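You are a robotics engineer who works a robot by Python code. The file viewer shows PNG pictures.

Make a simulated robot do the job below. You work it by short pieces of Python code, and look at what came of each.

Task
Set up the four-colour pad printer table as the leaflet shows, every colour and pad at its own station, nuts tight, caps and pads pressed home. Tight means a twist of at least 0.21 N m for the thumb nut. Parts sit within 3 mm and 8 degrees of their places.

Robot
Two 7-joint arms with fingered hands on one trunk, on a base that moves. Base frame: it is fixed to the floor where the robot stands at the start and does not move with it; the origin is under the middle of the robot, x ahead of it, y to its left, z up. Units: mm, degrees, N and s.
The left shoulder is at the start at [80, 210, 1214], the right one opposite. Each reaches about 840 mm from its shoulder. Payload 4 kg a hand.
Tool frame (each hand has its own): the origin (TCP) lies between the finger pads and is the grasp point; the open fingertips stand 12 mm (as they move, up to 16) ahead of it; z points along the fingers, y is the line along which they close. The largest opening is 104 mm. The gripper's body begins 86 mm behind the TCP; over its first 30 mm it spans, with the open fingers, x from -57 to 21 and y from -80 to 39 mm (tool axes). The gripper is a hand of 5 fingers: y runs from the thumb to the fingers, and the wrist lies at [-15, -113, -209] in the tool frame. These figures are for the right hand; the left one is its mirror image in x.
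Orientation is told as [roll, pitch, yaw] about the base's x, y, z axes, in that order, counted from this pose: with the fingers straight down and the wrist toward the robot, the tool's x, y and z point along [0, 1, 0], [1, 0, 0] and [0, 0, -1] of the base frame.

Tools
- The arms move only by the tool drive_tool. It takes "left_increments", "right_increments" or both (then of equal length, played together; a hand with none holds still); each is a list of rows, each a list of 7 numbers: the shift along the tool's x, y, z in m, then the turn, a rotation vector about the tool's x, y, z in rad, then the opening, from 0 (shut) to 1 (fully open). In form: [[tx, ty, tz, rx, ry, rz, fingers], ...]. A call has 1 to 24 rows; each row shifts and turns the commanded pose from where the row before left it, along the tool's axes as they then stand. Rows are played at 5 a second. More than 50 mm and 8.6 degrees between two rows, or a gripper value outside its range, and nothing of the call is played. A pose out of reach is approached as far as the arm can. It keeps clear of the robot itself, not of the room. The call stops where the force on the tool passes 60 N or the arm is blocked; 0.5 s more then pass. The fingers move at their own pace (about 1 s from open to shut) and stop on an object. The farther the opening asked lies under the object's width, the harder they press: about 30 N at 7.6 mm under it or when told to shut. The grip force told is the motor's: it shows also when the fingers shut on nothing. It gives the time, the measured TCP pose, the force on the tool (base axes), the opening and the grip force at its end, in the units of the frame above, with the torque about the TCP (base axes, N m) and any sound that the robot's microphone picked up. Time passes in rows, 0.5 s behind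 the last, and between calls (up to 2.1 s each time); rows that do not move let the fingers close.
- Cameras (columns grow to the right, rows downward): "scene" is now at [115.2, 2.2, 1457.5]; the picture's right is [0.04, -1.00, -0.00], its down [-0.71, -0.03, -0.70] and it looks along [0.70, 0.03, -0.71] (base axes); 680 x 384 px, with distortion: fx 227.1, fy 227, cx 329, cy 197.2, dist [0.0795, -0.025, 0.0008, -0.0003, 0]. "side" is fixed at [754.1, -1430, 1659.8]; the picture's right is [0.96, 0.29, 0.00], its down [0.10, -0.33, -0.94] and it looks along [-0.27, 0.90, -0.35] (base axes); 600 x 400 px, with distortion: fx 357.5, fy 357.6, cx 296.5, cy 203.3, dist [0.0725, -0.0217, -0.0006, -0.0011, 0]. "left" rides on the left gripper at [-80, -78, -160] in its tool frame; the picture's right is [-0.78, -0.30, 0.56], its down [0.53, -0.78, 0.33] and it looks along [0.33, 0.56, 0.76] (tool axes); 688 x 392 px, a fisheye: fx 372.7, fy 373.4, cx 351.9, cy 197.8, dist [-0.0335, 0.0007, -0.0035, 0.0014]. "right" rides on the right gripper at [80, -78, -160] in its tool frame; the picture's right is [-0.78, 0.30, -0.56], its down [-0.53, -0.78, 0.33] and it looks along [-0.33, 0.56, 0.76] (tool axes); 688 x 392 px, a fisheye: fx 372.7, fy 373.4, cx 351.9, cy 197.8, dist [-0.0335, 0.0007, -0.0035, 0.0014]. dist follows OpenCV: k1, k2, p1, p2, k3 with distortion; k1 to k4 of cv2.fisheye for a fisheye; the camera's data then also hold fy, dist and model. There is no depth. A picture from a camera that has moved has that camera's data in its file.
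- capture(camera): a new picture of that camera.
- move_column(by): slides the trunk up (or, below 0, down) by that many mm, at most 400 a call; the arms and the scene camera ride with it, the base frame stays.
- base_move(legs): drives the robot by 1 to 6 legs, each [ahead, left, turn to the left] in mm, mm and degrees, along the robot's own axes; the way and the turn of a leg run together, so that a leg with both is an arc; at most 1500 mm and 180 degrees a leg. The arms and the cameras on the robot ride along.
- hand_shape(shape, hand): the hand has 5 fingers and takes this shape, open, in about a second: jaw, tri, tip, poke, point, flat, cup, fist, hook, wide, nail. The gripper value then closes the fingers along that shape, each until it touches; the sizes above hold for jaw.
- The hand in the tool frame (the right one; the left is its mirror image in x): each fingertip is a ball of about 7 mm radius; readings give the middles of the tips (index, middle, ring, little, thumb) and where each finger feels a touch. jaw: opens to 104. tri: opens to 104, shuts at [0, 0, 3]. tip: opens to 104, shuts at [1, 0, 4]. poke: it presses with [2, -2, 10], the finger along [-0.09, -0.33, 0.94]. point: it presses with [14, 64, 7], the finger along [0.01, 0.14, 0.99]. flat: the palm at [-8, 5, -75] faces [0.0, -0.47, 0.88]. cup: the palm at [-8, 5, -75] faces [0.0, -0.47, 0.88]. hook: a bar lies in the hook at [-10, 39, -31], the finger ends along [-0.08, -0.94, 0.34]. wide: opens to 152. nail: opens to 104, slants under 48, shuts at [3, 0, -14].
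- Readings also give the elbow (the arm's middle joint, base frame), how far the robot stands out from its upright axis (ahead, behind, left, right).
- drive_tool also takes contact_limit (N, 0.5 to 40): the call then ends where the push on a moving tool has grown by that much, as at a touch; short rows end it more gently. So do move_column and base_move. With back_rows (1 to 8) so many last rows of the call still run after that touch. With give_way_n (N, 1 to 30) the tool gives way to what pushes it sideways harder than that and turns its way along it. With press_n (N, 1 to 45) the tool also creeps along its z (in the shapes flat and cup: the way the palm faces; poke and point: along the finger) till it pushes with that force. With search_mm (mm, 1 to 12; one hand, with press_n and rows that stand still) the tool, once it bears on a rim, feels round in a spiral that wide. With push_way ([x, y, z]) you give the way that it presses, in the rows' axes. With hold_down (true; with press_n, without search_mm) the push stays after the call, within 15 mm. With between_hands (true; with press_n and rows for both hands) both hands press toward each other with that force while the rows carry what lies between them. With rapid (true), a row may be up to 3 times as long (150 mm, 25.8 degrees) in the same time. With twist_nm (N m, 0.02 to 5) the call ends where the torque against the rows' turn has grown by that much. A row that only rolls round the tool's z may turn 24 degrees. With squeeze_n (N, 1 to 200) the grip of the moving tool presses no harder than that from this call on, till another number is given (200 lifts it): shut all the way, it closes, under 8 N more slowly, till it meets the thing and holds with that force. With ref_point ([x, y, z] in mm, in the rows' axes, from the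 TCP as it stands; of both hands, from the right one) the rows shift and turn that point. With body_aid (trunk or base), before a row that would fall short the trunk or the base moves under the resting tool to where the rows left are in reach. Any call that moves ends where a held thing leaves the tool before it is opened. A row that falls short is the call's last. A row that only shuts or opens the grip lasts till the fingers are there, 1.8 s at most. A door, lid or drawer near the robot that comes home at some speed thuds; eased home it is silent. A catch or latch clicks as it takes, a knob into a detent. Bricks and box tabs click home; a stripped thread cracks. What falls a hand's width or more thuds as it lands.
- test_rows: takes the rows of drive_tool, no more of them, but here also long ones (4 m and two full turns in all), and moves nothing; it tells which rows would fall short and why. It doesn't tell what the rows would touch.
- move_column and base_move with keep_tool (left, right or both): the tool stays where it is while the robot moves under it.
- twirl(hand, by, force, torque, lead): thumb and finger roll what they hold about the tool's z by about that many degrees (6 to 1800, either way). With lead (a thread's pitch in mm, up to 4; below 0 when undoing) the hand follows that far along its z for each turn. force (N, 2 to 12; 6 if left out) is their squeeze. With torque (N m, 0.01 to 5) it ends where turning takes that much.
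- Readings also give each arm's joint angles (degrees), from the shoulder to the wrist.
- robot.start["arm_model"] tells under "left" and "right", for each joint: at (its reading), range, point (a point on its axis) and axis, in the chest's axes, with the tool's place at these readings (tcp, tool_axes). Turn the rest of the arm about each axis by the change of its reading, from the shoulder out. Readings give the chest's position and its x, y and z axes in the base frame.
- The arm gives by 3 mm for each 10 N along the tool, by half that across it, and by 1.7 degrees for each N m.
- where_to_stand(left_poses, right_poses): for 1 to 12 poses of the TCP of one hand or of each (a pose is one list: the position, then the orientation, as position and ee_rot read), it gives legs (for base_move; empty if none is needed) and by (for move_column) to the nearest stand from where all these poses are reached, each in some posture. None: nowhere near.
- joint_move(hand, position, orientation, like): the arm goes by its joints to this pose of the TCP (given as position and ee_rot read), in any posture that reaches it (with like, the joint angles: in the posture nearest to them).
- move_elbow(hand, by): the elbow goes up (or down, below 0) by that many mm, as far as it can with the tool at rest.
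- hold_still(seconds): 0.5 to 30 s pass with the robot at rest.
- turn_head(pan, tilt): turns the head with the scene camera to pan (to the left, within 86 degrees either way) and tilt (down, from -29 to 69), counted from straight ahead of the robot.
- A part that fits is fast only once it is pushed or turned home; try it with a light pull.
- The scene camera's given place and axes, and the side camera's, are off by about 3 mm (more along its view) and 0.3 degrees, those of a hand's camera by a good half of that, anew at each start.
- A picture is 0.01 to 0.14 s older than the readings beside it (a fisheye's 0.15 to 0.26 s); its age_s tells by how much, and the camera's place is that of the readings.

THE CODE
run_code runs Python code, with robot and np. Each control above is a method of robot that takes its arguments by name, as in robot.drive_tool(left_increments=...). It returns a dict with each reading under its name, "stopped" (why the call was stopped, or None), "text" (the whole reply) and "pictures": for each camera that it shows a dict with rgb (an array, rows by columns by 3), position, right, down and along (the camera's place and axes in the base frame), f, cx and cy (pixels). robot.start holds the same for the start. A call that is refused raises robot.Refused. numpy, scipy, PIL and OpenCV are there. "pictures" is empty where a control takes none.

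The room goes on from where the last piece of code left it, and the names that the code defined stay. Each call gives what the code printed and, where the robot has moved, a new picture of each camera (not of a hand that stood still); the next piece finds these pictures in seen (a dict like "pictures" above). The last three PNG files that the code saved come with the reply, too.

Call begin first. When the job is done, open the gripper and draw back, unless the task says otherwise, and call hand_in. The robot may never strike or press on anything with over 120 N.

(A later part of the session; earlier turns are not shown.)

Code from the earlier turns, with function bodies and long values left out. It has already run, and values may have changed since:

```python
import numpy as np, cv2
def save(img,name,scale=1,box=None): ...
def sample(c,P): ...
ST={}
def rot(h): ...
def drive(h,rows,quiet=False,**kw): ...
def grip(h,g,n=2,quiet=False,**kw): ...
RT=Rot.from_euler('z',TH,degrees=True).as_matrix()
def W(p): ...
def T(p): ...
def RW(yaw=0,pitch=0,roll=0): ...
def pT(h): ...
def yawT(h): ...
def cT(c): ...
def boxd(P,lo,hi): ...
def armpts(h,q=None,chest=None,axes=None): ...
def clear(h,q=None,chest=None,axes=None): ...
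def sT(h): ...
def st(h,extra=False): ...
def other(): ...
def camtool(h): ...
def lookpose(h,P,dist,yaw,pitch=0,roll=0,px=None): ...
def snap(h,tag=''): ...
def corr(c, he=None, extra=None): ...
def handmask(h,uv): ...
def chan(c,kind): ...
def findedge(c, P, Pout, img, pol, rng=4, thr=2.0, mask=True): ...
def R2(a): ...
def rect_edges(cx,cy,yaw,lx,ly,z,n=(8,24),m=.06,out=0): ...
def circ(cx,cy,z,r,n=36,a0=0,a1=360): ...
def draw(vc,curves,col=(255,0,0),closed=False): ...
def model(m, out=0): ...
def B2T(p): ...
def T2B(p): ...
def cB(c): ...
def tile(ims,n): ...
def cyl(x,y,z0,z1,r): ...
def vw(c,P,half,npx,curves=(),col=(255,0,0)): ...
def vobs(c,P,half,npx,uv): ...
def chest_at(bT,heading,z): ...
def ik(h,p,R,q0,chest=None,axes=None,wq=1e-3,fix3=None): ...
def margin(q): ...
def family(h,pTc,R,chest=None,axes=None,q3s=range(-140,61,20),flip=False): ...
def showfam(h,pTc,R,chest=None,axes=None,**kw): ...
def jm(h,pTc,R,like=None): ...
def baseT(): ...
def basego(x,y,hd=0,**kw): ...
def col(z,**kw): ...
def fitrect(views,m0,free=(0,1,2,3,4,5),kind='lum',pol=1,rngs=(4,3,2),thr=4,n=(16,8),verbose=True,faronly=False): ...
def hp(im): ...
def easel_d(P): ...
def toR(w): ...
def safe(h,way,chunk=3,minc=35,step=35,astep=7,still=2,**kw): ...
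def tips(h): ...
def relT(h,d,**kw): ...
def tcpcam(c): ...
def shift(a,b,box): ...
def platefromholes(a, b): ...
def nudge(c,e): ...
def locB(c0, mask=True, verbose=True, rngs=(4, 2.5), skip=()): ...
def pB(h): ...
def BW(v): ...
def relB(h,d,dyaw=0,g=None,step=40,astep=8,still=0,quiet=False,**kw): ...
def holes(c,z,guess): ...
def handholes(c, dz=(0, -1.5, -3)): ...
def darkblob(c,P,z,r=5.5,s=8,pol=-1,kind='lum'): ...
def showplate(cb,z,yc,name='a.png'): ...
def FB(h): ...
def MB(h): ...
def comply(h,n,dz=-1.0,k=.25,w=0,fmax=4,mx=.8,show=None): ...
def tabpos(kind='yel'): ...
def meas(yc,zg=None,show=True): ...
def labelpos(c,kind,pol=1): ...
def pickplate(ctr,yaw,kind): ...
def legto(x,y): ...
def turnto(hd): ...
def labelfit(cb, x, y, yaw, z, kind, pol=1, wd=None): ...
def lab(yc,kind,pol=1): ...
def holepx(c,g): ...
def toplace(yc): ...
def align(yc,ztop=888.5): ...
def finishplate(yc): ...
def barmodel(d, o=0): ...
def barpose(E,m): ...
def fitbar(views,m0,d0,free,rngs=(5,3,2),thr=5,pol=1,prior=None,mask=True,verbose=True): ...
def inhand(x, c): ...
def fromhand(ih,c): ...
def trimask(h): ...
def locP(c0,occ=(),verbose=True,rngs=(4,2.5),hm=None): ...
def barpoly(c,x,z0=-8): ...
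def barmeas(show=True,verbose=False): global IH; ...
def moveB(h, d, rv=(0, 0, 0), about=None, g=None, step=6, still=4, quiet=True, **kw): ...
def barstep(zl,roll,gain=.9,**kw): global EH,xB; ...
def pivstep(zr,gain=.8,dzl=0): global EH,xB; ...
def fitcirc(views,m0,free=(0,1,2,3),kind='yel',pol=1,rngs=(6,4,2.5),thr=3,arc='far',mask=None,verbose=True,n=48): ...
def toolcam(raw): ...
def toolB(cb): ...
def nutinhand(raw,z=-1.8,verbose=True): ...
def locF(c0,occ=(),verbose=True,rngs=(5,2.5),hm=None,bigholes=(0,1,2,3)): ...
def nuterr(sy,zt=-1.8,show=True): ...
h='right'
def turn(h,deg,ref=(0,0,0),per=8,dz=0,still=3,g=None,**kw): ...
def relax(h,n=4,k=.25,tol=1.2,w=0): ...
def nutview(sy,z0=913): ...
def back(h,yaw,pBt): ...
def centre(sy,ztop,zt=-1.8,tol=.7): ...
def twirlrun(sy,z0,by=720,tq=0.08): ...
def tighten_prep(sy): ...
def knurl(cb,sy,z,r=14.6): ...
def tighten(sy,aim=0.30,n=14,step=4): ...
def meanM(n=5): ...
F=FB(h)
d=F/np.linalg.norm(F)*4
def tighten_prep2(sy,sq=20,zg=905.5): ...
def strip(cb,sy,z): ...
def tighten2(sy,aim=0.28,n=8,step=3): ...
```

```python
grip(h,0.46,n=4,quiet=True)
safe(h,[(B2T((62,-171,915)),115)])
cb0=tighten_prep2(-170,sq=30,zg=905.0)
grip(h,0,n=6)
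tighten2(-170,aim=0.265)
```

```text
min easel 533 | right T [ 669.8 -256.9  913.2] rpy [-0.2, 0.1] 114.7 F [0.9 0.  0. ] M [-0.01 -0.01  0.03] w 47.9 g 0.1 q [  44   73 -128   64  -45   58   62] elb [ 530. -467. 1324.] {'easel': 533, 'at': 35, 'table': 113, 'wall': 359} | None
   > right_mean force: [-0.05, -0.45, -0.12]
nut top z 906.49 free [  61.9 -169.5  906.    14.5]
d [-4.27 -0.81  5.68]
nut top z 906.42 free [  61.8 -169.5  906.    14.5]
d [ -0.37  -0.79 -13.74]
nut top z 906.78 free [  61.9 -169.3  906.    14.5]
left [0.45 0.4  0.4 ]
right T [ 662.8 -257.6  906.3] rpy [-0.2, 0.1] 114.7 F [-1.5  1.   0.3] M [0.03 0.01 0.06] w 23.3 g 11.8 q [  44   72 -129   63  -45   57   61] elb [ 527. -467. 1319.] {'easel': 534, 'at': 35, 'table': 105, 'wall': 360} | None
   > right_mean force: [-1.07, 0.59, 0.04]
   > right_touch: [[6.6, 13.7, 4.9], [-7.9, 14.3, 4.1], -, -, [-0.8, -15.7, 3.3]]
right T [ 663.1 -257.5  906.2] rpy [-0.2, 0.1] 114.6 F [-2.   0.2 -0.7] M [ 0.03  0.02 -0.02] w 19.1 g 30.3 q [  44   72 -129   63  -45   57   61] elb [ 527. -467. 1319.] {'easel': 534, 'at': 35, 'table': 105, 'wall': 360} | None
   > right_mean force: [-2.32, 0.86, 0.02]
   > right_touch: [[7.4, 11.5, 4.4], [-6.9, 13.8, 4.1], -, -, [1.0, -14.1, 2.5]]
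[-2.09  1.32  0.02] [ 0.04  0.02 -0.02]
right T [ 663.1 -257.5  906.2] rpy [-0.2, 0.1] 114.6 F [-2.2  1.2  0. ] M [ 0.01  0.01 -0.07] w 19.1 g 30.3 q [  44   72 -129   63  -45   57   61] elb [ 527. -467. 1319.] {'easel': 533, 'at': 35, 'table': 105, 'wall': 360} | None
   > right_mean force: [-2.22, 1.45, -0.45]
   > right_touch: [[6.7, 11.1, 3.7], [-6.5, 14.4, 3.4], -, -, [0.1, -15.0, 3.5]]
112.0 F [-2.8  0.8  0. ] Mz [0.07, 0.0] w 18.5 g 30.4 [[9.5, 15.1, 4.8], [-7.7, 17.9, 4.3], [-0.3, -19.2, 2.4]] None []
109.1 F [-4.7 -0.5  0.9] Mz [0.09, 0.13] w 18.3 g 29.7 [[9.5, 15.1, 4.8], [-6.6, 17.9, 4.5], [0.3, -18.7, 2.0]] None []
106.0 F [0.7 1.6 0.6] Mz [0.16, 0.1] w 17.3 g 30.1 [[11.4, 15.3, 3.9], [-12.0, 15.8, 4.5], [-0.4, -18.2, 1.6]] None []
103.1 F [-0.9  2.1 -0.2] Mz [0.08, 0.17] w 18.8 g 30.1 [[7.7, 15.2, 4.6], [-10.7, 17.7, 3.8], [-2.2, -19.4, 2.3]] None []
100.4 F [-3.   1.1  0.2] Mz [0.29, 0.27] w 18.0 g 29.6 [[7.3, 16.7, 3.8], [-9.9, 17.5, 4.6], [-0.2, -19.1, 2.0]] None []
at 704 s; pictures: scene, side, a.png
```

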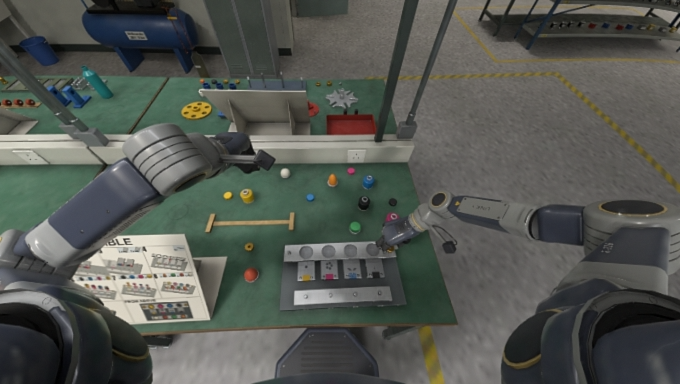

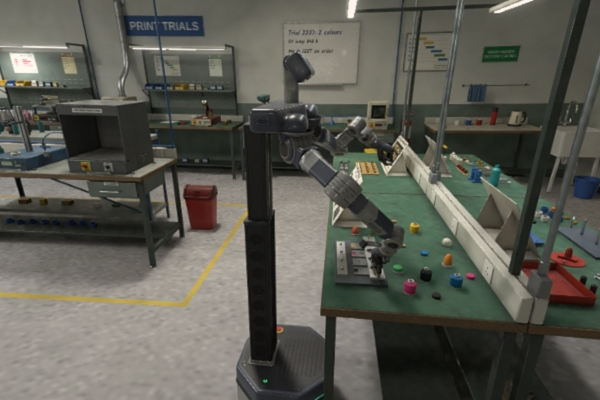

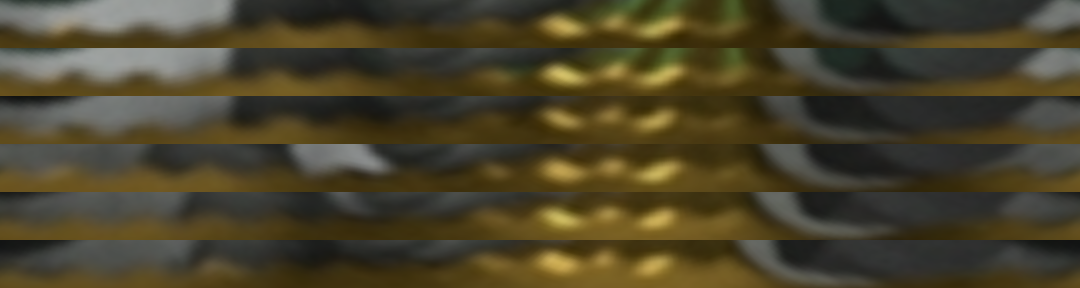

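```python
meanM(3)
grip(h,0.46,n=4,quiet=True,squeeze_n=12); relB(h,(0,0,90),still=2)
for b in ((260,100),(260,180),(300,200)):
    ch,ax=chest_at(b,0,1460); print('base',b)
    showfam(h,(693,236,864),RW(90),ch,ax,q3s=(-120,-100,-80))
    print('  stud'); showfam(h,B2T((62,170,910)),RW(115),ch,ax,q3s=(-120,-100,-80))
    print('  left arm',clear('left',None,ch,ax))
```

```text
Mz [0.25, 0.26, 0.23] 0.247 F [-1.4  2.   0.2] yaw 100.4 w 18.0
right T [ 666.  -257.1  994.7] rpy [-0.4, 0.0] 99.8 F [ 0.6 -0.7  0.8] M [ 0.01 -0.01  0.  ] w 48.0 g 0.0 q [  53   86 -128   82  -41   49   78] elb [ 498. -503. 1390.] {'easel': 534, 'at': 35, 'table': 195, 'wall': 411} | None
   > right_mean force: [0.15, 0.11, 0.63]
base (260, 100)
   [ -20   53 -120   21  161  -30  -92] elb [ 576.  -42. 1288.] m 3 {'easel': 53, 'at': 35, 'table': 62, 'wall': 353}
   [ -20   53 -120   21  -19   30   88] elb [ 576.  -42. 1288.] m 19 {'easel': 53, 'at': 35, 'table': 62, 'wall': 353}
   [ -18   49 -100   21  134  -32  -86] elb [ 564.  -56. 1268.] m 19 {'easel': 53, 'at': 35, 'table': 62, 'wall': 353}
   [ -18   49 -100   21  -46   32   94] elb [ 564.  -56. 1268.] m 19 {'easel': 53, 'at': 35, 'table': 62, 'wall': 353}
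   [-18  46 -80  21 111 -35 -82] elb [ 547.  -62. 1248.] m 19 {'easel': 53, 'at': 35, 'table': 62, 'wall': 353}
   [-18  46 -80  21 -69  35  98] elb [ 547.  -62. 1248.] m 19 {'easel': 53, 'at': 35, 'table': 62, 'wall': 353}
  stud
   [  17   58 -120   54  128  -44 -101] elb [ 584. -202. 1312.] m 27 {'easel': 193, 'at': 35, 'table': 108, 'wall': 366}
   [  17   58 -120   54  -52   44   79] elb [ 584. -202. 1312.] m 27 {'easel': 193, 'at': 35, 'table': 108, 'wall': 366}
   [  22   47 -100   54  101  -55  -95] elb [ 540. -211. 1261.] m 47 {'easel': 193, 'at': 35, 'table': 108, 'wall': 366}
   [  22   47 -100   54  -79   55   85] elb [ 540. -211. 1261.] m 47 {'easel': 193, 'at': 35, 'table': 108, 'wall': 366}
   [ 22  37 -80  54  81 -65 -95] elb [ 499. -195. 1220.] m 50 {'easel': 193, 'at': 35, 'table': 108, 'wall': 366}
   [ 22  37 -80  54 -99  65  85] elb [ 499. -195. 1220.] m 50 {'easel': 193, 'at': 35, 'table': 108, 'wall': 366}
  left arm {'easel': 197, 'at': 8, 'table': 377, 'wall': 565}
base (260, 180)
   [   0   53 -120   37  146  -27  -92] elb [ 585.  -48. 1288.] m 18 {'easel': 53, 'at': 35, 'table': 62, 'wall': 353}
   [   0   53 -120   37  -34   27   88] elb [ 585.  -48. 1288.] m 27 {'easel': 53, 'at': 35, 'table': 62, 'wall': 353}
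   [   4   46 -100   37  116  -33  -82] elb [ 557.  -63. 1255.] m 35 {'easel': 53, 'at': 35, 'table': 62, 'wall': 353}
   [   4   46 -100   37  -64   33   98] elb [ 557.  -63. 1255.] m 35 {'easel': 53, 'at': 35, 'table': 62, 'wall': 353}
   [  4  39 -80  37  93 -39 -79] elb [ 526.  -61. 1226.] m 35 {'easel': 53, 'at': 35, 'table': 62, 'wall': 353}
   [  4  39 -80  37 -87  39 101] elb [ 526.  -61. 1226.] m 35 {'easel': 53, 'at': 35, 'table': 62, 'wall': 353}
  stud
   [  31   58 -120   57  122  -50 -107] elb [ 552. -178. 1308.] m 27 {'easel': 193, 'at': 35, 'table': 108, 'wall': 366}
   [  31   58 -120   57  -58   50   73] elb [ 552. -178. 1308.] m 27 {'easel': 193, 'at': 35, 'table': 108, 'wall': 366}
   [  37   46 -100   57   96  -62 -102] elb [ 502. -175. 1254.] m 47 {'easel': 193, 'at': 35, 'table': 108, 'wall': 366}
   [  37   46 -100   57  -84   62   78] elb [ 502. -175. 1254.] m 47 {'easel': 193, 'at': 35, 'table': 108, 'wall': 366}
   [  37   35  -80   57   76  -73 -103] elb [ 464. -146. 1213.] m 42 {'easel': 193, 'at': 35, 'table': 108, 'wall': 366}
   [  37   35  -80   57 -104   73   77] elb [ 464. -146. 1213.] m 42 {'easel': 193, 'at': 35, 'table': 108, 'wall': 366}
  left arm {'easel': 197, 'at': 8, 'table': 377, 'wall': 565}
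base (300, 200)
   [  12   51 -120   51  126  -22  -80] elb [ 610.  -74. 1278.] m 27 {'easel': 53, 'at': 35, 'table': 62, 'wall': 353}
   [  12   51 -120   51  -54   22  100] elb [ 610.  -74. 1278.] m 27 {'easel': 53, 'at': 35, 'table': 62, 'wall': 353}
   [  17   40 -100   51   94  -33  -72] elb [ 561.  -85. 1233.] m 47 {'easel': 53, 'at': 35, 'table': 62, 'wall': 353}
   [  17   40 -100   51  -85   33  108] elb [ 561.  -85. 1233.] m 47 {'easel': 53, 'at': 35, 'table': 62, 'wall': 353}
   [ 17  31 -80  51  76 -42 -73] elb [ 517.  -72. 1201.] m 49 {'easel': 53, 'at': 35, 'table': 62, 'wall': 353}
   [  17   31  -80   51 -104   42  107] elb [ 518.  -72. 1201.] m 49 {'easel': 53, 'at': 35, 'table': 62, 'wall': 353}
  stud
   [  43   54 -120   67  109  -51 -102] elb [ 549. -192. 1293.] m 27 {'easel': 193, 'at': 35, 'table': 108, 'wall': 366}
   [  43   54 -120   67  -71   51   78] elb [ 549. -192. 1293.] m 27 {'easel': 193, 'at': 35, 'table': 108, 'wall': 366}
   [  51   38 -100   67   83  -67 -100] elb [ 484. -169. 1228.] m 47 {'easel': 193, 'at': 35, 'table': 108, 'wall': 366}
   [  51   38 -100   67  -97   67   80] elb [ 484. -169. 1228.] m 47 {'easel': 193, 'at': 35, 'table': 108, 'wall': 366}
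   [  51   25  -80   67   64  -80 -104] elb [ 444. -119. 1188.] m 35 {'easel': 193, 'at': 35, 'table': 108, 'wall': 366}
   [  51   25  -80   67 -116   80   76] elb [ 444. -120. 1188.] m 35 {'easel': 193, 'at': 35, 'table': 108, 'wall': 366}
  left arm {'easel': 177, 'at': 8, 'table': 377, 'wall': 537}
at 708 s; pictures: scene, right, side
```

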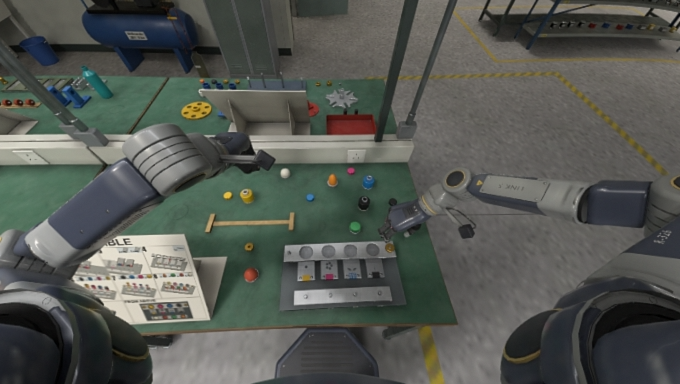

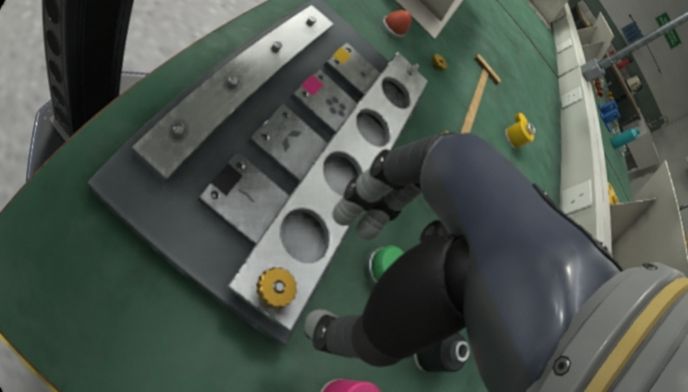

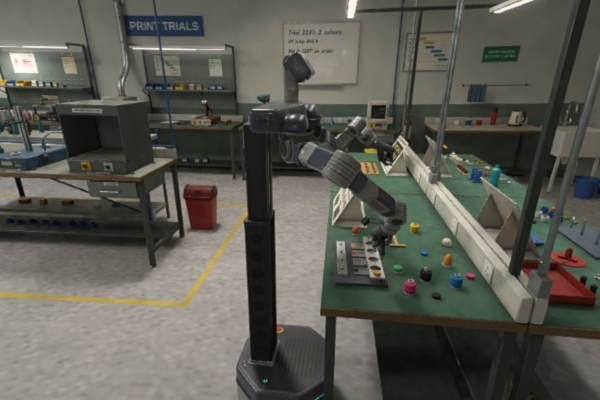

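```python
col(1460); sT(h)
fam=family(h,(665,-200,1070),RW(90),q3s=(-90,)); print(fam)
like=[q for q in fam if q[5]<0][0]
jm(h,(665,-200,1070),90,like)
legto(260,180); sT(h); sT('left')
```

```text
chest [266.0, 7.9, 1458.4] None
right T [ 665.4 -256.4 1053.9] rpy [-0.3, 0.0] 99.9 F [-0.3  0.1 -0.1] M [-0.   -0.01 -0.01] w 48.0 g 0.1 q [  53   86 -128   82  -42   49   78] elb [ 499. -503. 1447.] {'easel': 536, 'at': 35, 'table': 253, 'wall': 436} | None
[array([ 62.76,  49.44, -90.  ,  90.75,  83.32, -74.64, -67.72]), array([ 62.75,  49.47, -90.  ,  90.72, -96.66,  74.64, 112.26])]
right T [ 665.6 -199.1 1069.8] rpy [0.1, -0.2] 90.0 F [ 0.2 -0.   0.6] M [-0.01 -0.02  0.03] w 48.0 g 0.0 q [ 63  49 -90  92  83 -75 -68] elb [ 413. -462. 1262.] {'easel': 480, 'at': 35, 'table': 269, 'wall': 445} | None
[256.95 178.19  -0.7 ] None
right T [ 665.1   21.9 1069.8] rpy [-0.1, 0.0] 90.4 F [0.1 0.2 0.1] M [-0.02 -0.03 -0.04] w 48.0 g 0.0 q [ 63  49 -90  91  83 -75 -68] elb [ 418. -243. 1261.] {'easel': 261, 'at': 35, 'table': 271, 'wall': 445} | None
left T [ 718.3  355.  1296.6] rpy [0.0, -10.2] -0.8 F [-0.2 -0.1  0.6] M [-0.01 -0.02  0.01] w 0.0 g 0.0 q [ 55  68 -71 128  40 -94  55] elb [ 489.  621. 1339.] {'easel': 193, 'at': 8, 'table': 377, 'wall': 562} | None
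at 716 s; pictures: scene, right, left, side
```

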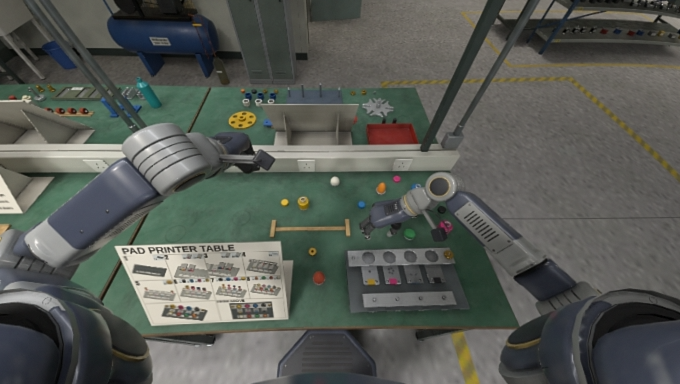

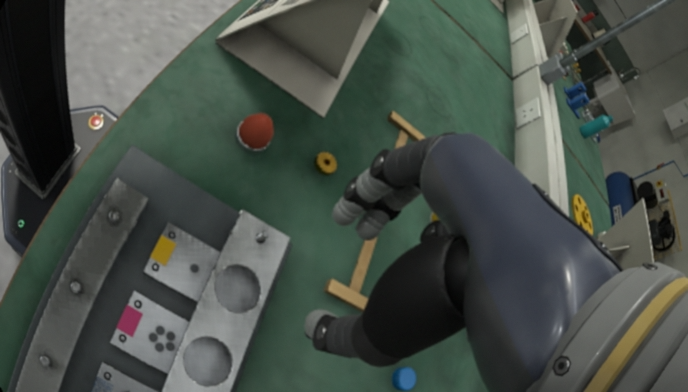

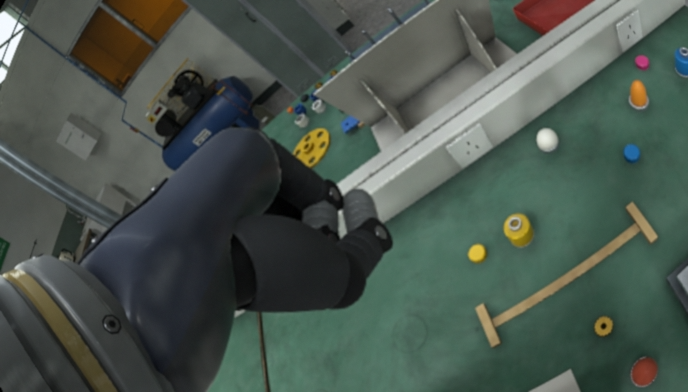

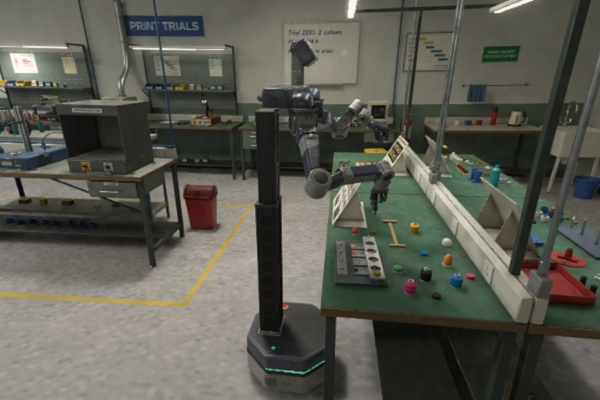

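```python
safe(h,[((693,170,960),90)])
v1=corr(snap(h))
safe(h,[((693,232,915),90)])
v2=corr(snap(h))
g=(693,236,864.9,14.5)
m1=fitcirc([v1],g,free=(0,1),rngs=(10,6,3)); m2=fitcirc([v2],m1,free=(0,1),rngs=(8,5,3)); m=fitcirc([v1,v2],m2,free=(0,1,2,3))
save(tile([vw(v,m2[:3],40,500,[circ(*m2)]) for v in (v1,v2)],2),'a.png')
```

```text
min easel 117 | right T [692.7 171.9 959.8] rpy [0.1, 0.0] 89.8 F [-0.5  0.5  0.5] M [0. 0. 0.] w 48.0 g 0.1 q [ 30  40 -86  67  76 -54 -63] elb [ 494. -147. 1229.] {'easel': 117, 'at': 35, 'table': 160, 'wall': 382} | None
   > right_mean force: [0.42, 0.28, -0.45]
min easel 62 | right T [694.2 230.2 916.5] rpy [0.1, -0.1] 89.8 F [-0.1  0.2  0.2] M [-0.04  0.02 -0.04] w 48.0 g 0.0 q [ 12  39 -80  53  78 -46 -65] elb [ 516.  -95. 1226.] {'easel': 62, 'at': 35, 'table': 118, 'wall': 366} | None
   > right_mean force: [-0.01, 0.33, -0.29]
[693.89 233.11 864.9   14.5 ] n 27 med 0.14
[694.6  231.59 864.9   14.5 ] n 28 med 0.19
[691.04 228.15 874.41  13.88] n 55 med 0.18
at 719 s; pictures: scene, right, side, a.png
```

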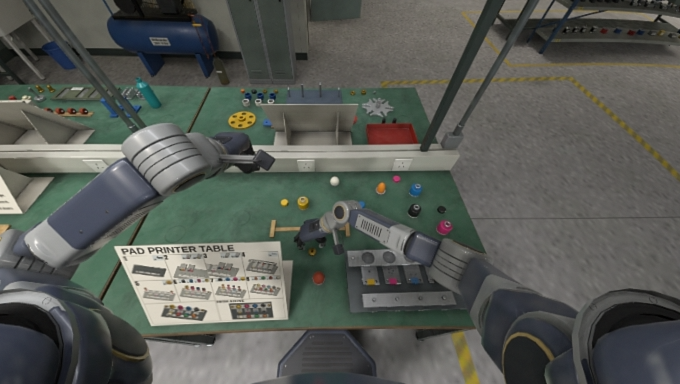

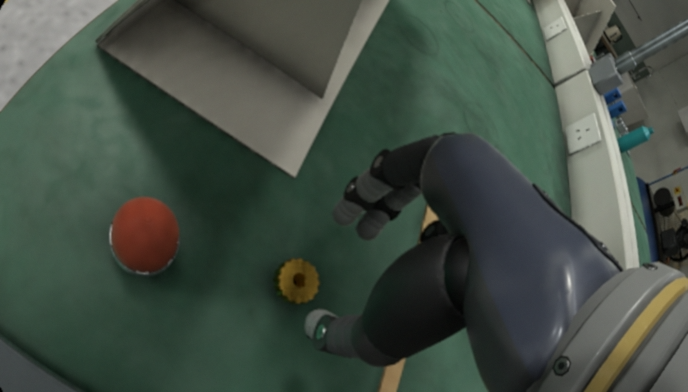

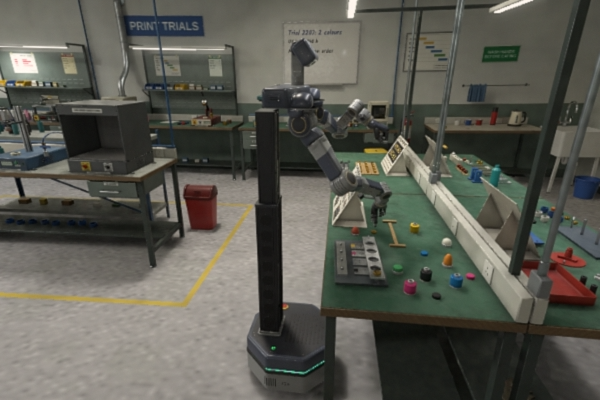

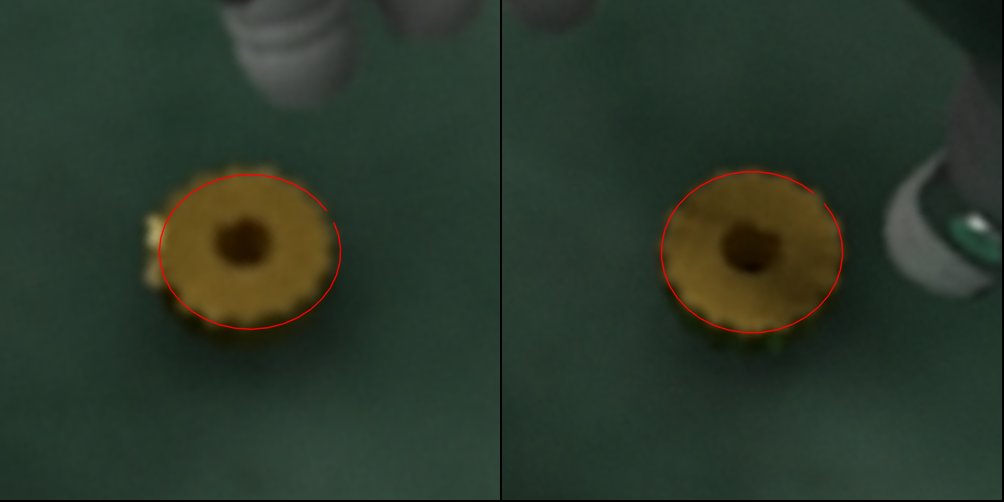

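```python
mm=m2
for zt in (880,864.2):
    raw=snap(h); v=corr(raw); mm=fitcirc([v],mm,free=(0,1),rngs=(6,4,3))
    Rt=RT.T@rot(h); d=np.array([mm[0],mm[1],zt])-(pT(h)+Rt@[-1,.6,0]); print(d)
    relT(h,d,step=6,still=3,contact_limit=3)
raw=snap(h); v=corr(raw); mm=fitcirc([v],mm,free=(0,1),rngs=(6,4,3)); print(np.r_[mm[:2],864]-(pT(h)+RT.T@rot(h)@[-1,.6,0])); nutinhand(raw,pT(h)[2]-864.9)
```

```text
[694.59 231.61 864.9   14.5 ] n 28 med 0.2
[ -0.64   0.76 -36.5 ]
right T [691.8 230.3 880. ] rpy [0.1, -0.1] 89.8 F [ 0.6  0.6 -0.2] M [-0.03  0.02  0.01] w 48.0 g 0.0 q [  7  38 -77  44  84 -42 -74] elb [ 514.  -78. 1219.] {'easel': 59, 'at': 35, 'table': 79, 'wall': 359} | None
   > right_mean force: [-0.01, 0.02, -0.08]
[692.89 232.26 864.9   14.5 ] n 28 med 0.25
[  0.1   1.4 -15.8]
right T [691.9 231.3 865.3] rpy [0.1, -0.1] 89.8 F [-0.2  0.5  0.5] M [ 0.02  0.03 -0.03] w 48.0 g 0.0 q [  4  37 -75  39  87 -41 -78] elb [ 511.  -65. 1217.] {'easel': 55, 'at': 35, 'table': 64, 'wall': 357} | None
   > right_mean force: [-0.17, -0.05, -0.18]
[694.22 234.04 864.9   14.5 ] n 20 med 0.3
[ 1.35  2.18 -1.3 ]
nut in hand [-2.88  1.39  0.4  14.73] hole [-2.71  1.42]
at 724 s; pictures: scene, right, side
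```

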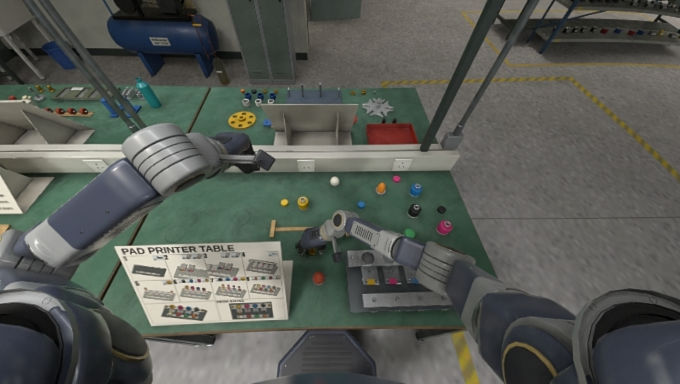

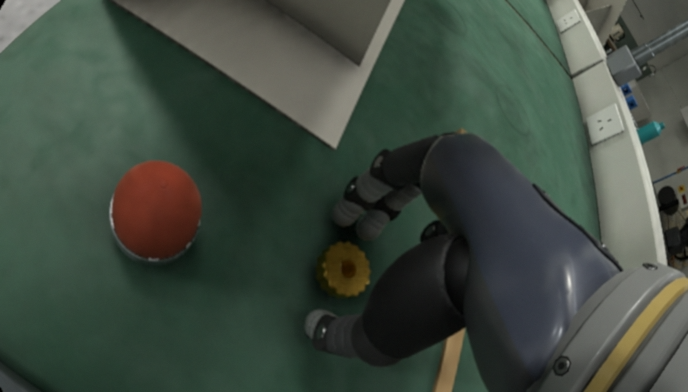

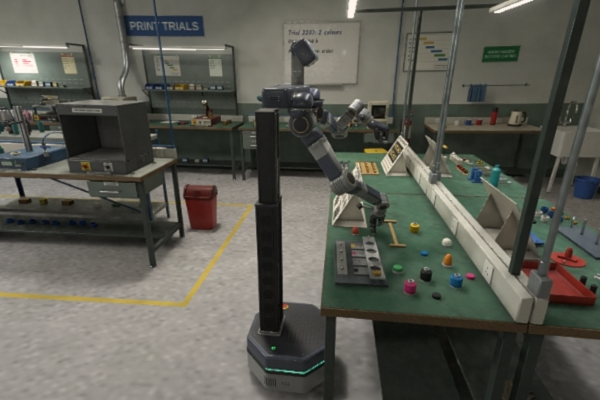

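```python
relT(h,(1.2,1.2,-1.3),still=4,contact_limit=3)
raw=snap(h); nutinhand(raw,pT(h)[2]-864.9)
grip(h,0,n=8,squeeze_n=12)
raw=snap(h); nutinhand(raw,pT(h)[2]-864.9); zgrip=pT(h)[2]
relT(h,(0,0,16),step=4,still=3)
raw=snap(h); nutinhand(raw,-1.3)
ct=toolcam(raw); save(vw(ct,(0,0,0),35,600,[circ(-1,.6,-1.3,14.5)]),'a.png')
```

```text
right T [693.2 232.8 862.2] rpy [0.0, -0.1] 89.8 F [-0.8  0.1  0. ] M [-0.02 -0.01  0.02] w 48.0 g 0.0 q [  3  38 -74  38  88 -41 -79] elb [ 516.  -62. 1219.] {'easel': 55, 'at': 35, 'table': 63, 'wall': 355} | None
   > right_mean force: [0.03, -0.05, -0.09]
nut in hand [-0.42 -0.66 -2.7  14.48] hole [-0.16 -0.96]
right T [693.1 232.8 862. ] rpy [0.1, -0.1] 89.8 F [ 0.4 -0.1  0.3] M [ 0.03  0.   -0.01] w 21.1 g 12.3 q [  3  38 -74  38  88 -41 -79] elb [ 516.  -62. 1219.] {'easel': 55, 'at': 35, 'table': 63, 'wall': 355} | None
   > right_mean force: [-0.03, 0.16, 0.14]
   > right_touch: [[6.9, 13.2, 3.9], [-6.5, 13.3, 4.2], -, -, [-0.1, -15.5, 3.2]]
nut in hand [-0.88 -0.07 -2.9  14.44] hole [-0.41 -0.23]
right T [693.7 231.8 877.6] rpy [0.0, -0.1] 89.8 F [ 0.5  0.2 -0.2] M [ 0.01 -0.01 -0.03] w 21.1 g 11.7 q [  6  38 -76  43  84 -42 -75] elb [ 513.  -73. 1220.] {'easel': 56, 'at': 35, 'table': 78, 'wall': 357} | None
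   > right_mean force: [0.0, 0.24, -0.87]
   > right_touch: [[6.3, 13.2, 4.3], [-7.0, 13.2, 3.4], -, -, [0.9, -15.4, 2.8]]
nut in hand [-1.84  0.7  -1.3  14.45] hole [-1.64  0.9 ]
at 729 s; pictures: scene, right, side, a.png
```

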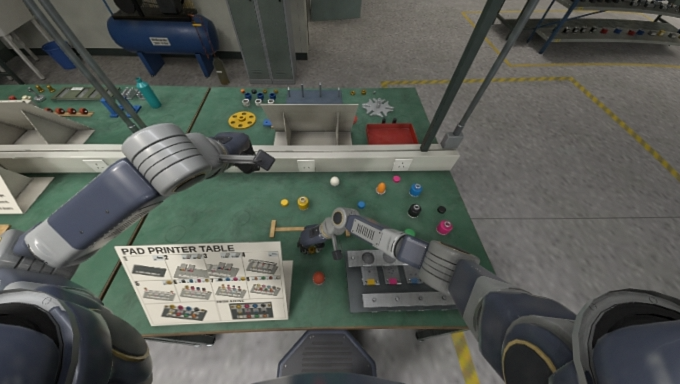

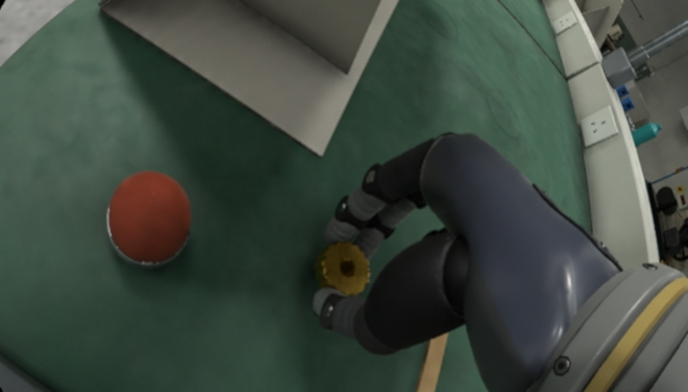

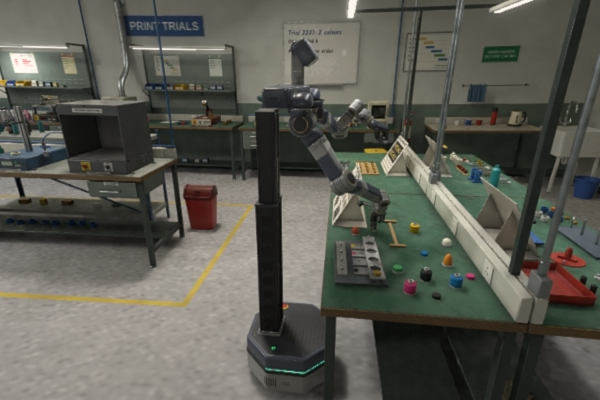

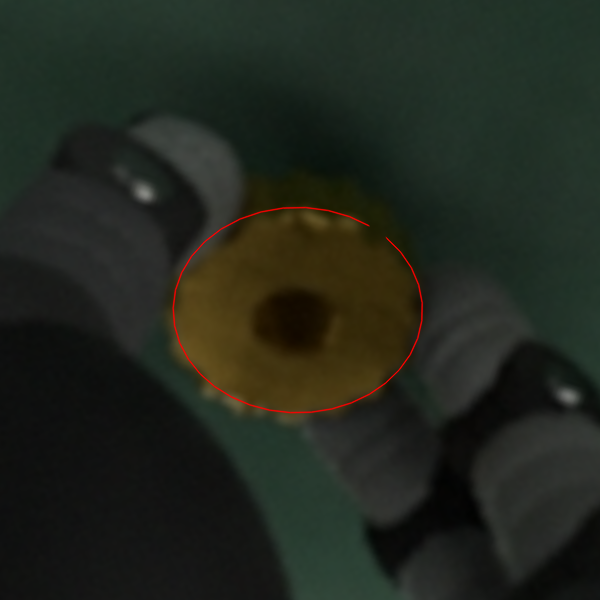

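```python
safe(h,[((693,225,945),90),(B2T((62,170,945)),120),(B2T((62,170,932)),140)])
e,m=nuterr(170,-2.2)
```

```text
min easel 91 | right T [656.6  85.6 934. ] rpy [-0.1, -0.3] 140.4 F [-0.1  0.  -1.2] M [ 0.01 -0.    0.03] w 21.1 g 11.7 q [  25   47  -89   52   90  -80 -118] elb [ 528. -146. 1254.] {'easel': 188, 'at': 35, 'table': 134, 'wall': 346} | None
   > right_mean force: [-0.18, 0.01, -0.09]
   > right_touch: [[7.1, 11.8, 3.9], [-8.1, 12.9, 3.8], -, -, [0.0, -14.8, 3.2]]
nut in hand [-1.21  0.19] bottom err [ 1.58  3.62 12.39] tilt [-0.22  0.12] F [-0.2  0.  -0.1] M [ 0.01 -0.    0.03] w 21.1 z 934.0
at 734 s; pictures: scene, right, side, a.png
```

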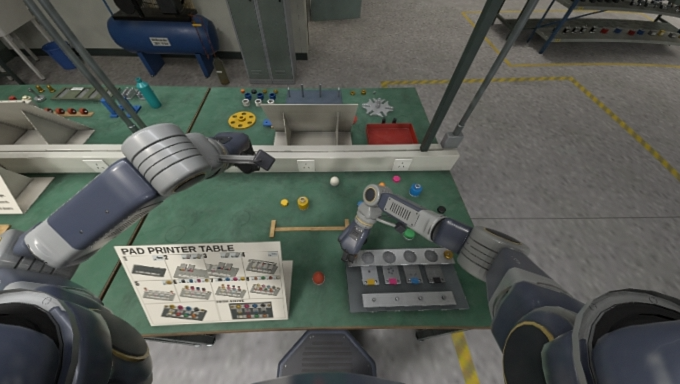

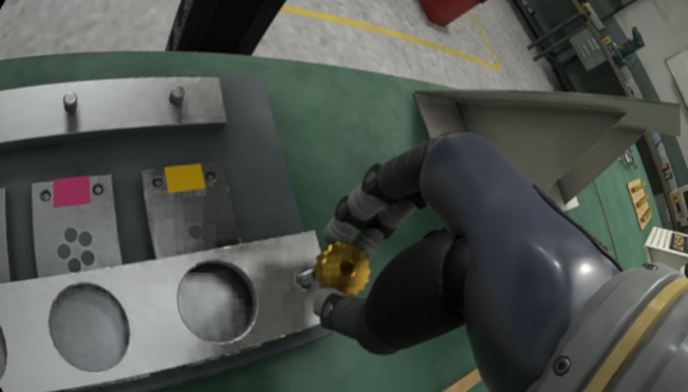

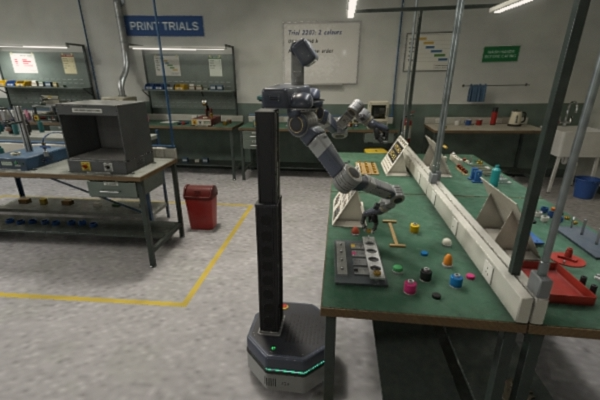

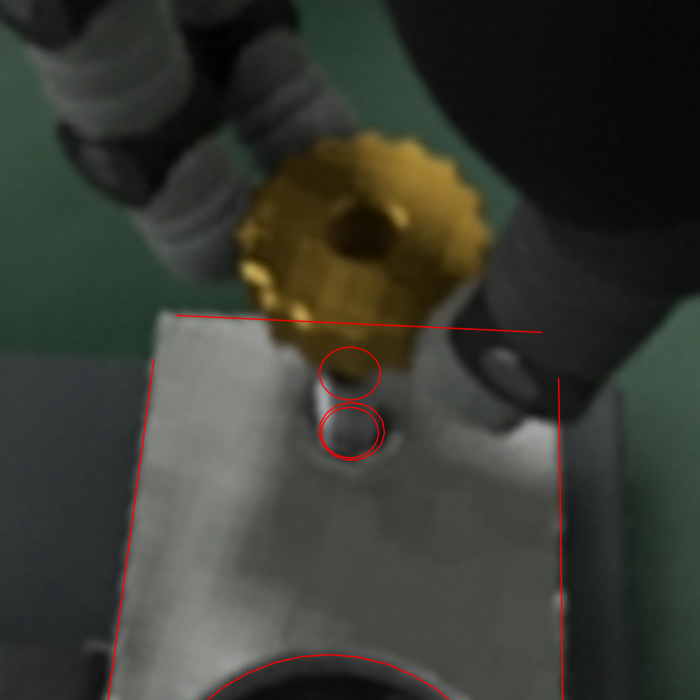

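```python
for zt in (5,2.0,1.5):
    relB(h,np.array([-.4,0,zt])-e,step=4,still=4,quiet=True,contact_limit=3); e,m=nuterr(170,-2.2)
```

```text
nut in hand [-1.3  -0.26] bottom err [-1.36 -1.49  3.93] tilt [-0.12  0.11] F [ 0.3 -0.1 -0.7] M [-0.04 -0.    0.  ] w 19.9 z 924.4
nut in hand [-1.48 -0.22] bottom err [-0.08  0.31  3.12] tilt [-0.09  0.07] F [-0.2 -0.  -0.5] M [-0.02  0.02  0.  ] w 19.9 z 924.7
nut in hand [-1.28 -0.28] bottom err [-0.64 -0.15  0.72] tilt [-0.18  0.15] F [ 0.2  0.1 -0.5] M [-0.01 -0.02  0.01] w 19.9 z 922.2
at 738 s; pictures: scene, right, side, a.png
```

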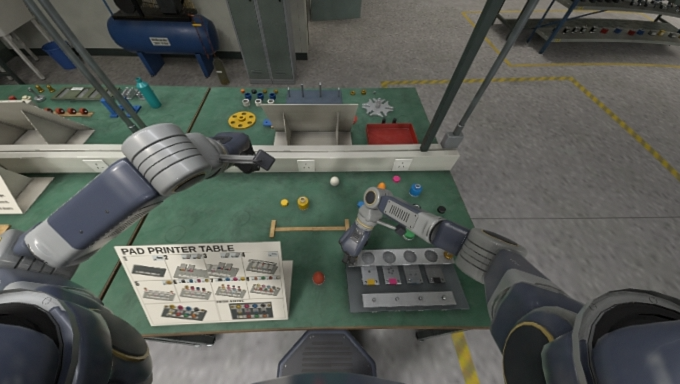

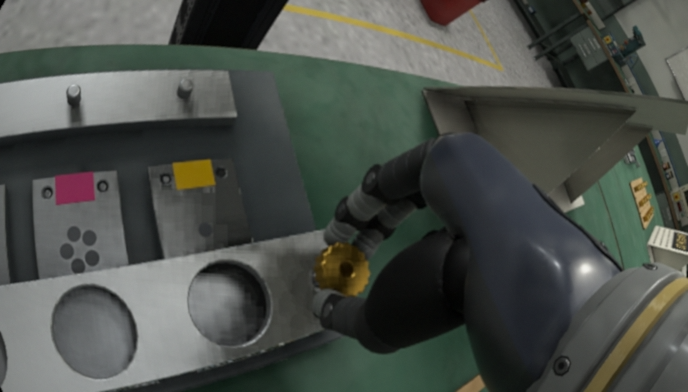

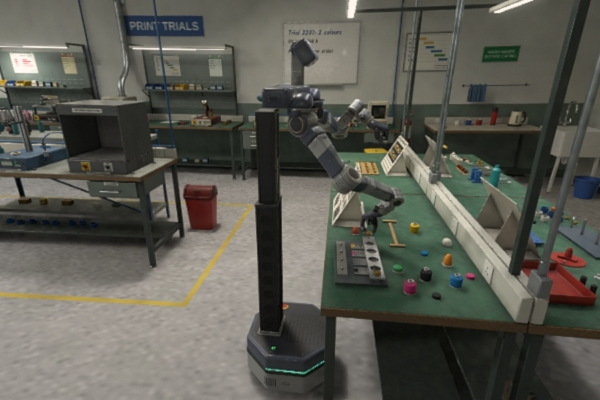

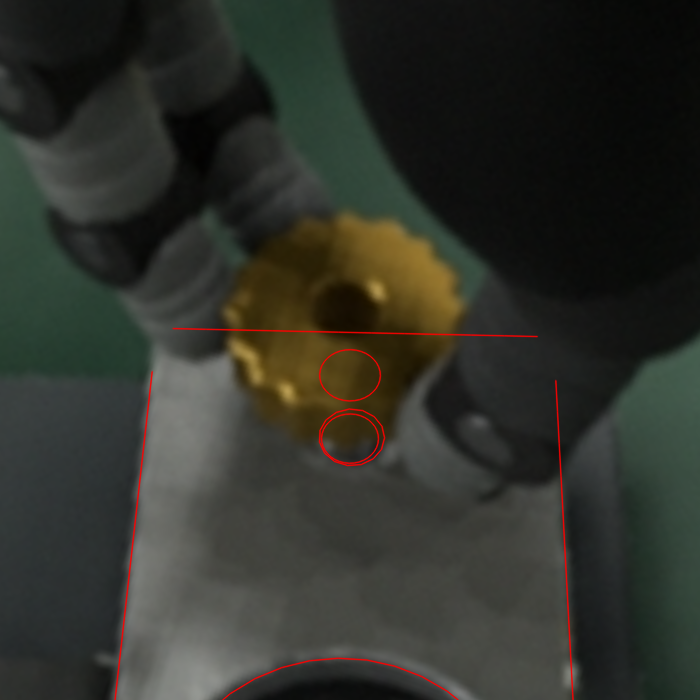

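```python
comply(h,16,dz=-1.0,w=0.4,fmax=2.0)
e,m=nuterr(170,-2.2)
```

```text
0 [ 61.4 167.4 921.3] F [-0.4  0.4 -0. ] M [0.03 0.01 0.  ] w 19.9  
1 [ 61.6 167.2 919.5] F [-0.5  0.7 -0. ] M [0.   0.02 0.03] w 20.0  
2 [ 61.3 167.  918.8] F [-0.3  0.3 -0.4] M [ 0.02 -0.01  0.  ] w 20.6  
3 [ 61.3 168.9 918.3] F [-0.2  0.1 -0.4] M [-0.02  0.01  0.  ] w 20.6  
4 [ 61.4 168.1 916.4] F [ 0.3  0.2 -0.7] M [-0.01  0.01  0.  ] w 20.1  
5 [ 60.6 166.8 915.7] F [ 1.1  0.8 -0.4] M [ 0.05 -0.02 -0.01] w 20.1  
6 [ 61.2 167.7 914.8] F [ 0.4  0.6 -0.4] M [-0.01  0.    0.02] w 20.1  
7 [ 61.5 168.2 914.3] F [-0.1 -0.1 -0.4] M [ 0.02  0.02 -0.01] w 20.5  
8 [ 59.9 169.9 912.4] F [-0.   0.1 -0.6] M [ 0.02 -0.01  0.01] w 20.7  
9 [ 60.5 167.5 911.8] F [-0.   0.3 -0.5] M [-0.03  0.01  0.  ] w 20.7  
10 [ 61.9 168.4 912.2] F [-0.3  0.1 -0.4] M [-0.02 -0.05 -0.01] w 20.7  
11 [ 62.1 167.4 911.2] F [-0.9  0.2 -1.5] M [ 0.03 -0.02 -0.01] w 20.7  
12 [ 61.3 167.5 911. ] F [ 0.3 -0.8  2.5] M [0.03 0.01 0.  ] w 21.0  
bears 2.92
nut in hand [-1.7  -0.02] bottom err [ -0.5    1.12 -11.36] tilt [-0.02  0.14] F [ 0.3 -0.8  2.5] M [0.03 0.01 0.  ] w 21.0 z 911.0
at 752 s; pictures: scene, right, side, a.png
```

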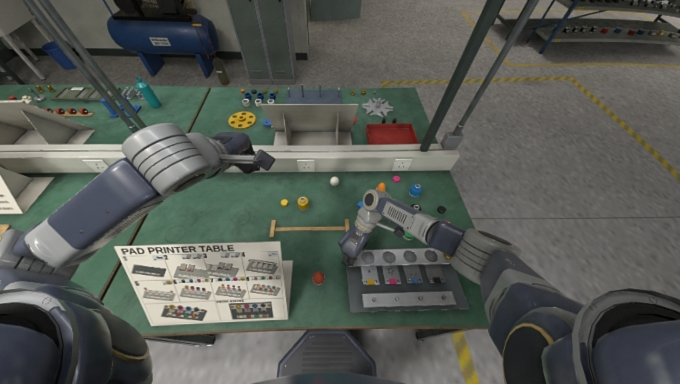

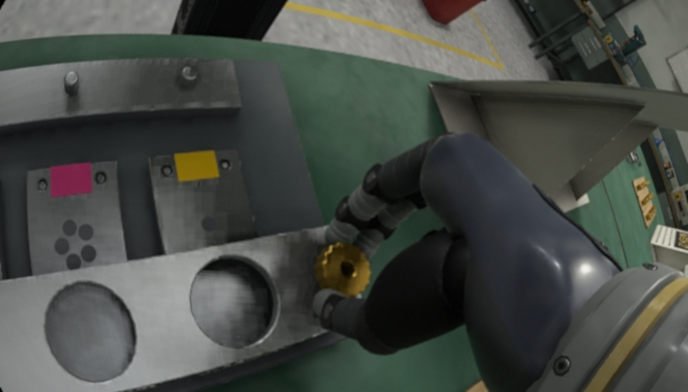

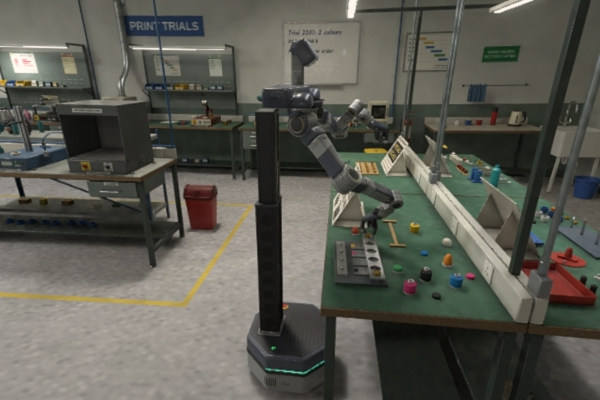

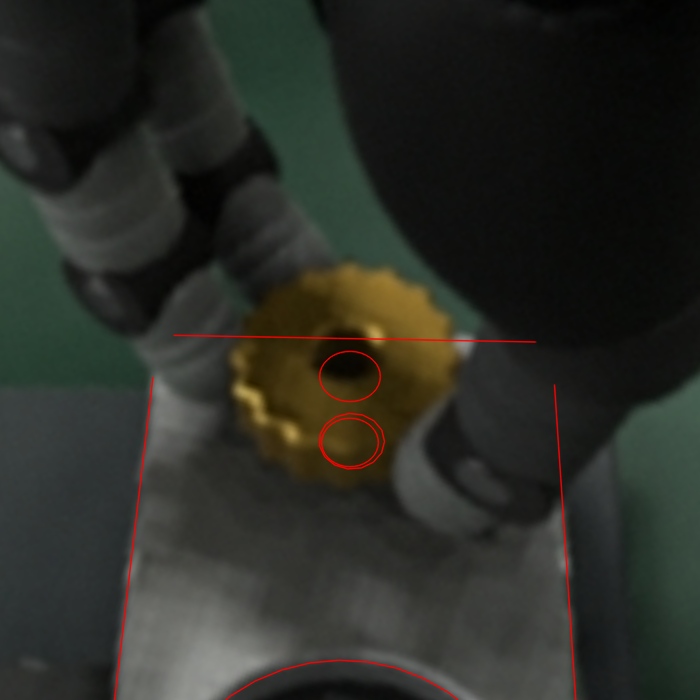

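```python
for i in range(6):
    r=turn(h,30,(-1.3,0,0),press_n=3,twist_nm=0.2); c=clear(h); print(c)
    if r['stopped'] or ST['right_joint angles'][5]>-25 or c['easel']<70: break
```

```text
yaw 110.4 B [ 61.3 168.  909. ] F [-0.8  0.7  1.1] M [ 0.03 -0.01 -0.01] w 21.1 g 11.5 q [ 40  38 -88  60  82 -67 -98] | None
{'easel': 194, 'at': 35, 'table': 110, 'wall': 378}
yaw 80.5 B [ 60.2 169.2 911. ] F [0.8 1.4 1.8] M [ 0.04 -0.03  0.05] w 19.6 g 12.1 q [ 60  27 -94  72  66 -56 -72] | None
{'easel': 193, 'at': 35, 'table': 110, 'wall': 416}
yaw 50.5 B [ 62.  171.3 910.9] F [0.8 2.1 3.3] M [ 0.03 -0.03  0.01] w 19.5 g 11.9 q [  88   18 -114   82   41  -44  -41] | None
{'easel': 187, 'at': 35, 'table': 110, 'wall': 424}
yaw 20.4 B [ 63.3 170.4 910.5] F [2.4 0.7 2.7] M [-0.01 -0.03  0.  ] w 19.6 g 12.2 q [ 108   15 -140   87    1  -39   14] | None
{'easel': 138, 'at': 36, 'table': 111, 'wall': 430}
yaw -9.6 B [ 62.7 170.5 909.9] F [3.3 1.4 2.5] M [ 0.01 -0.04 -0.01] w 20.5 g 12.1 q [ 108   10 -147   86  -28  -55   62] | None
{'easel': 90, 'at': 36, 'table': 110, 'wall': 430}
yaw -39.8 B [ 64.  170.8 909.3] F [2.7 1.1 2.8] M [-0.03 -0.01  0.03] w 20.9 g 12.2 q [ 107   -1 -145   78  -39  -74   88] | None
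{'easel': 71, 'at': 36, 'table': 110, 'wall': 424}
at 762 s; pictures: scene, right, side
```

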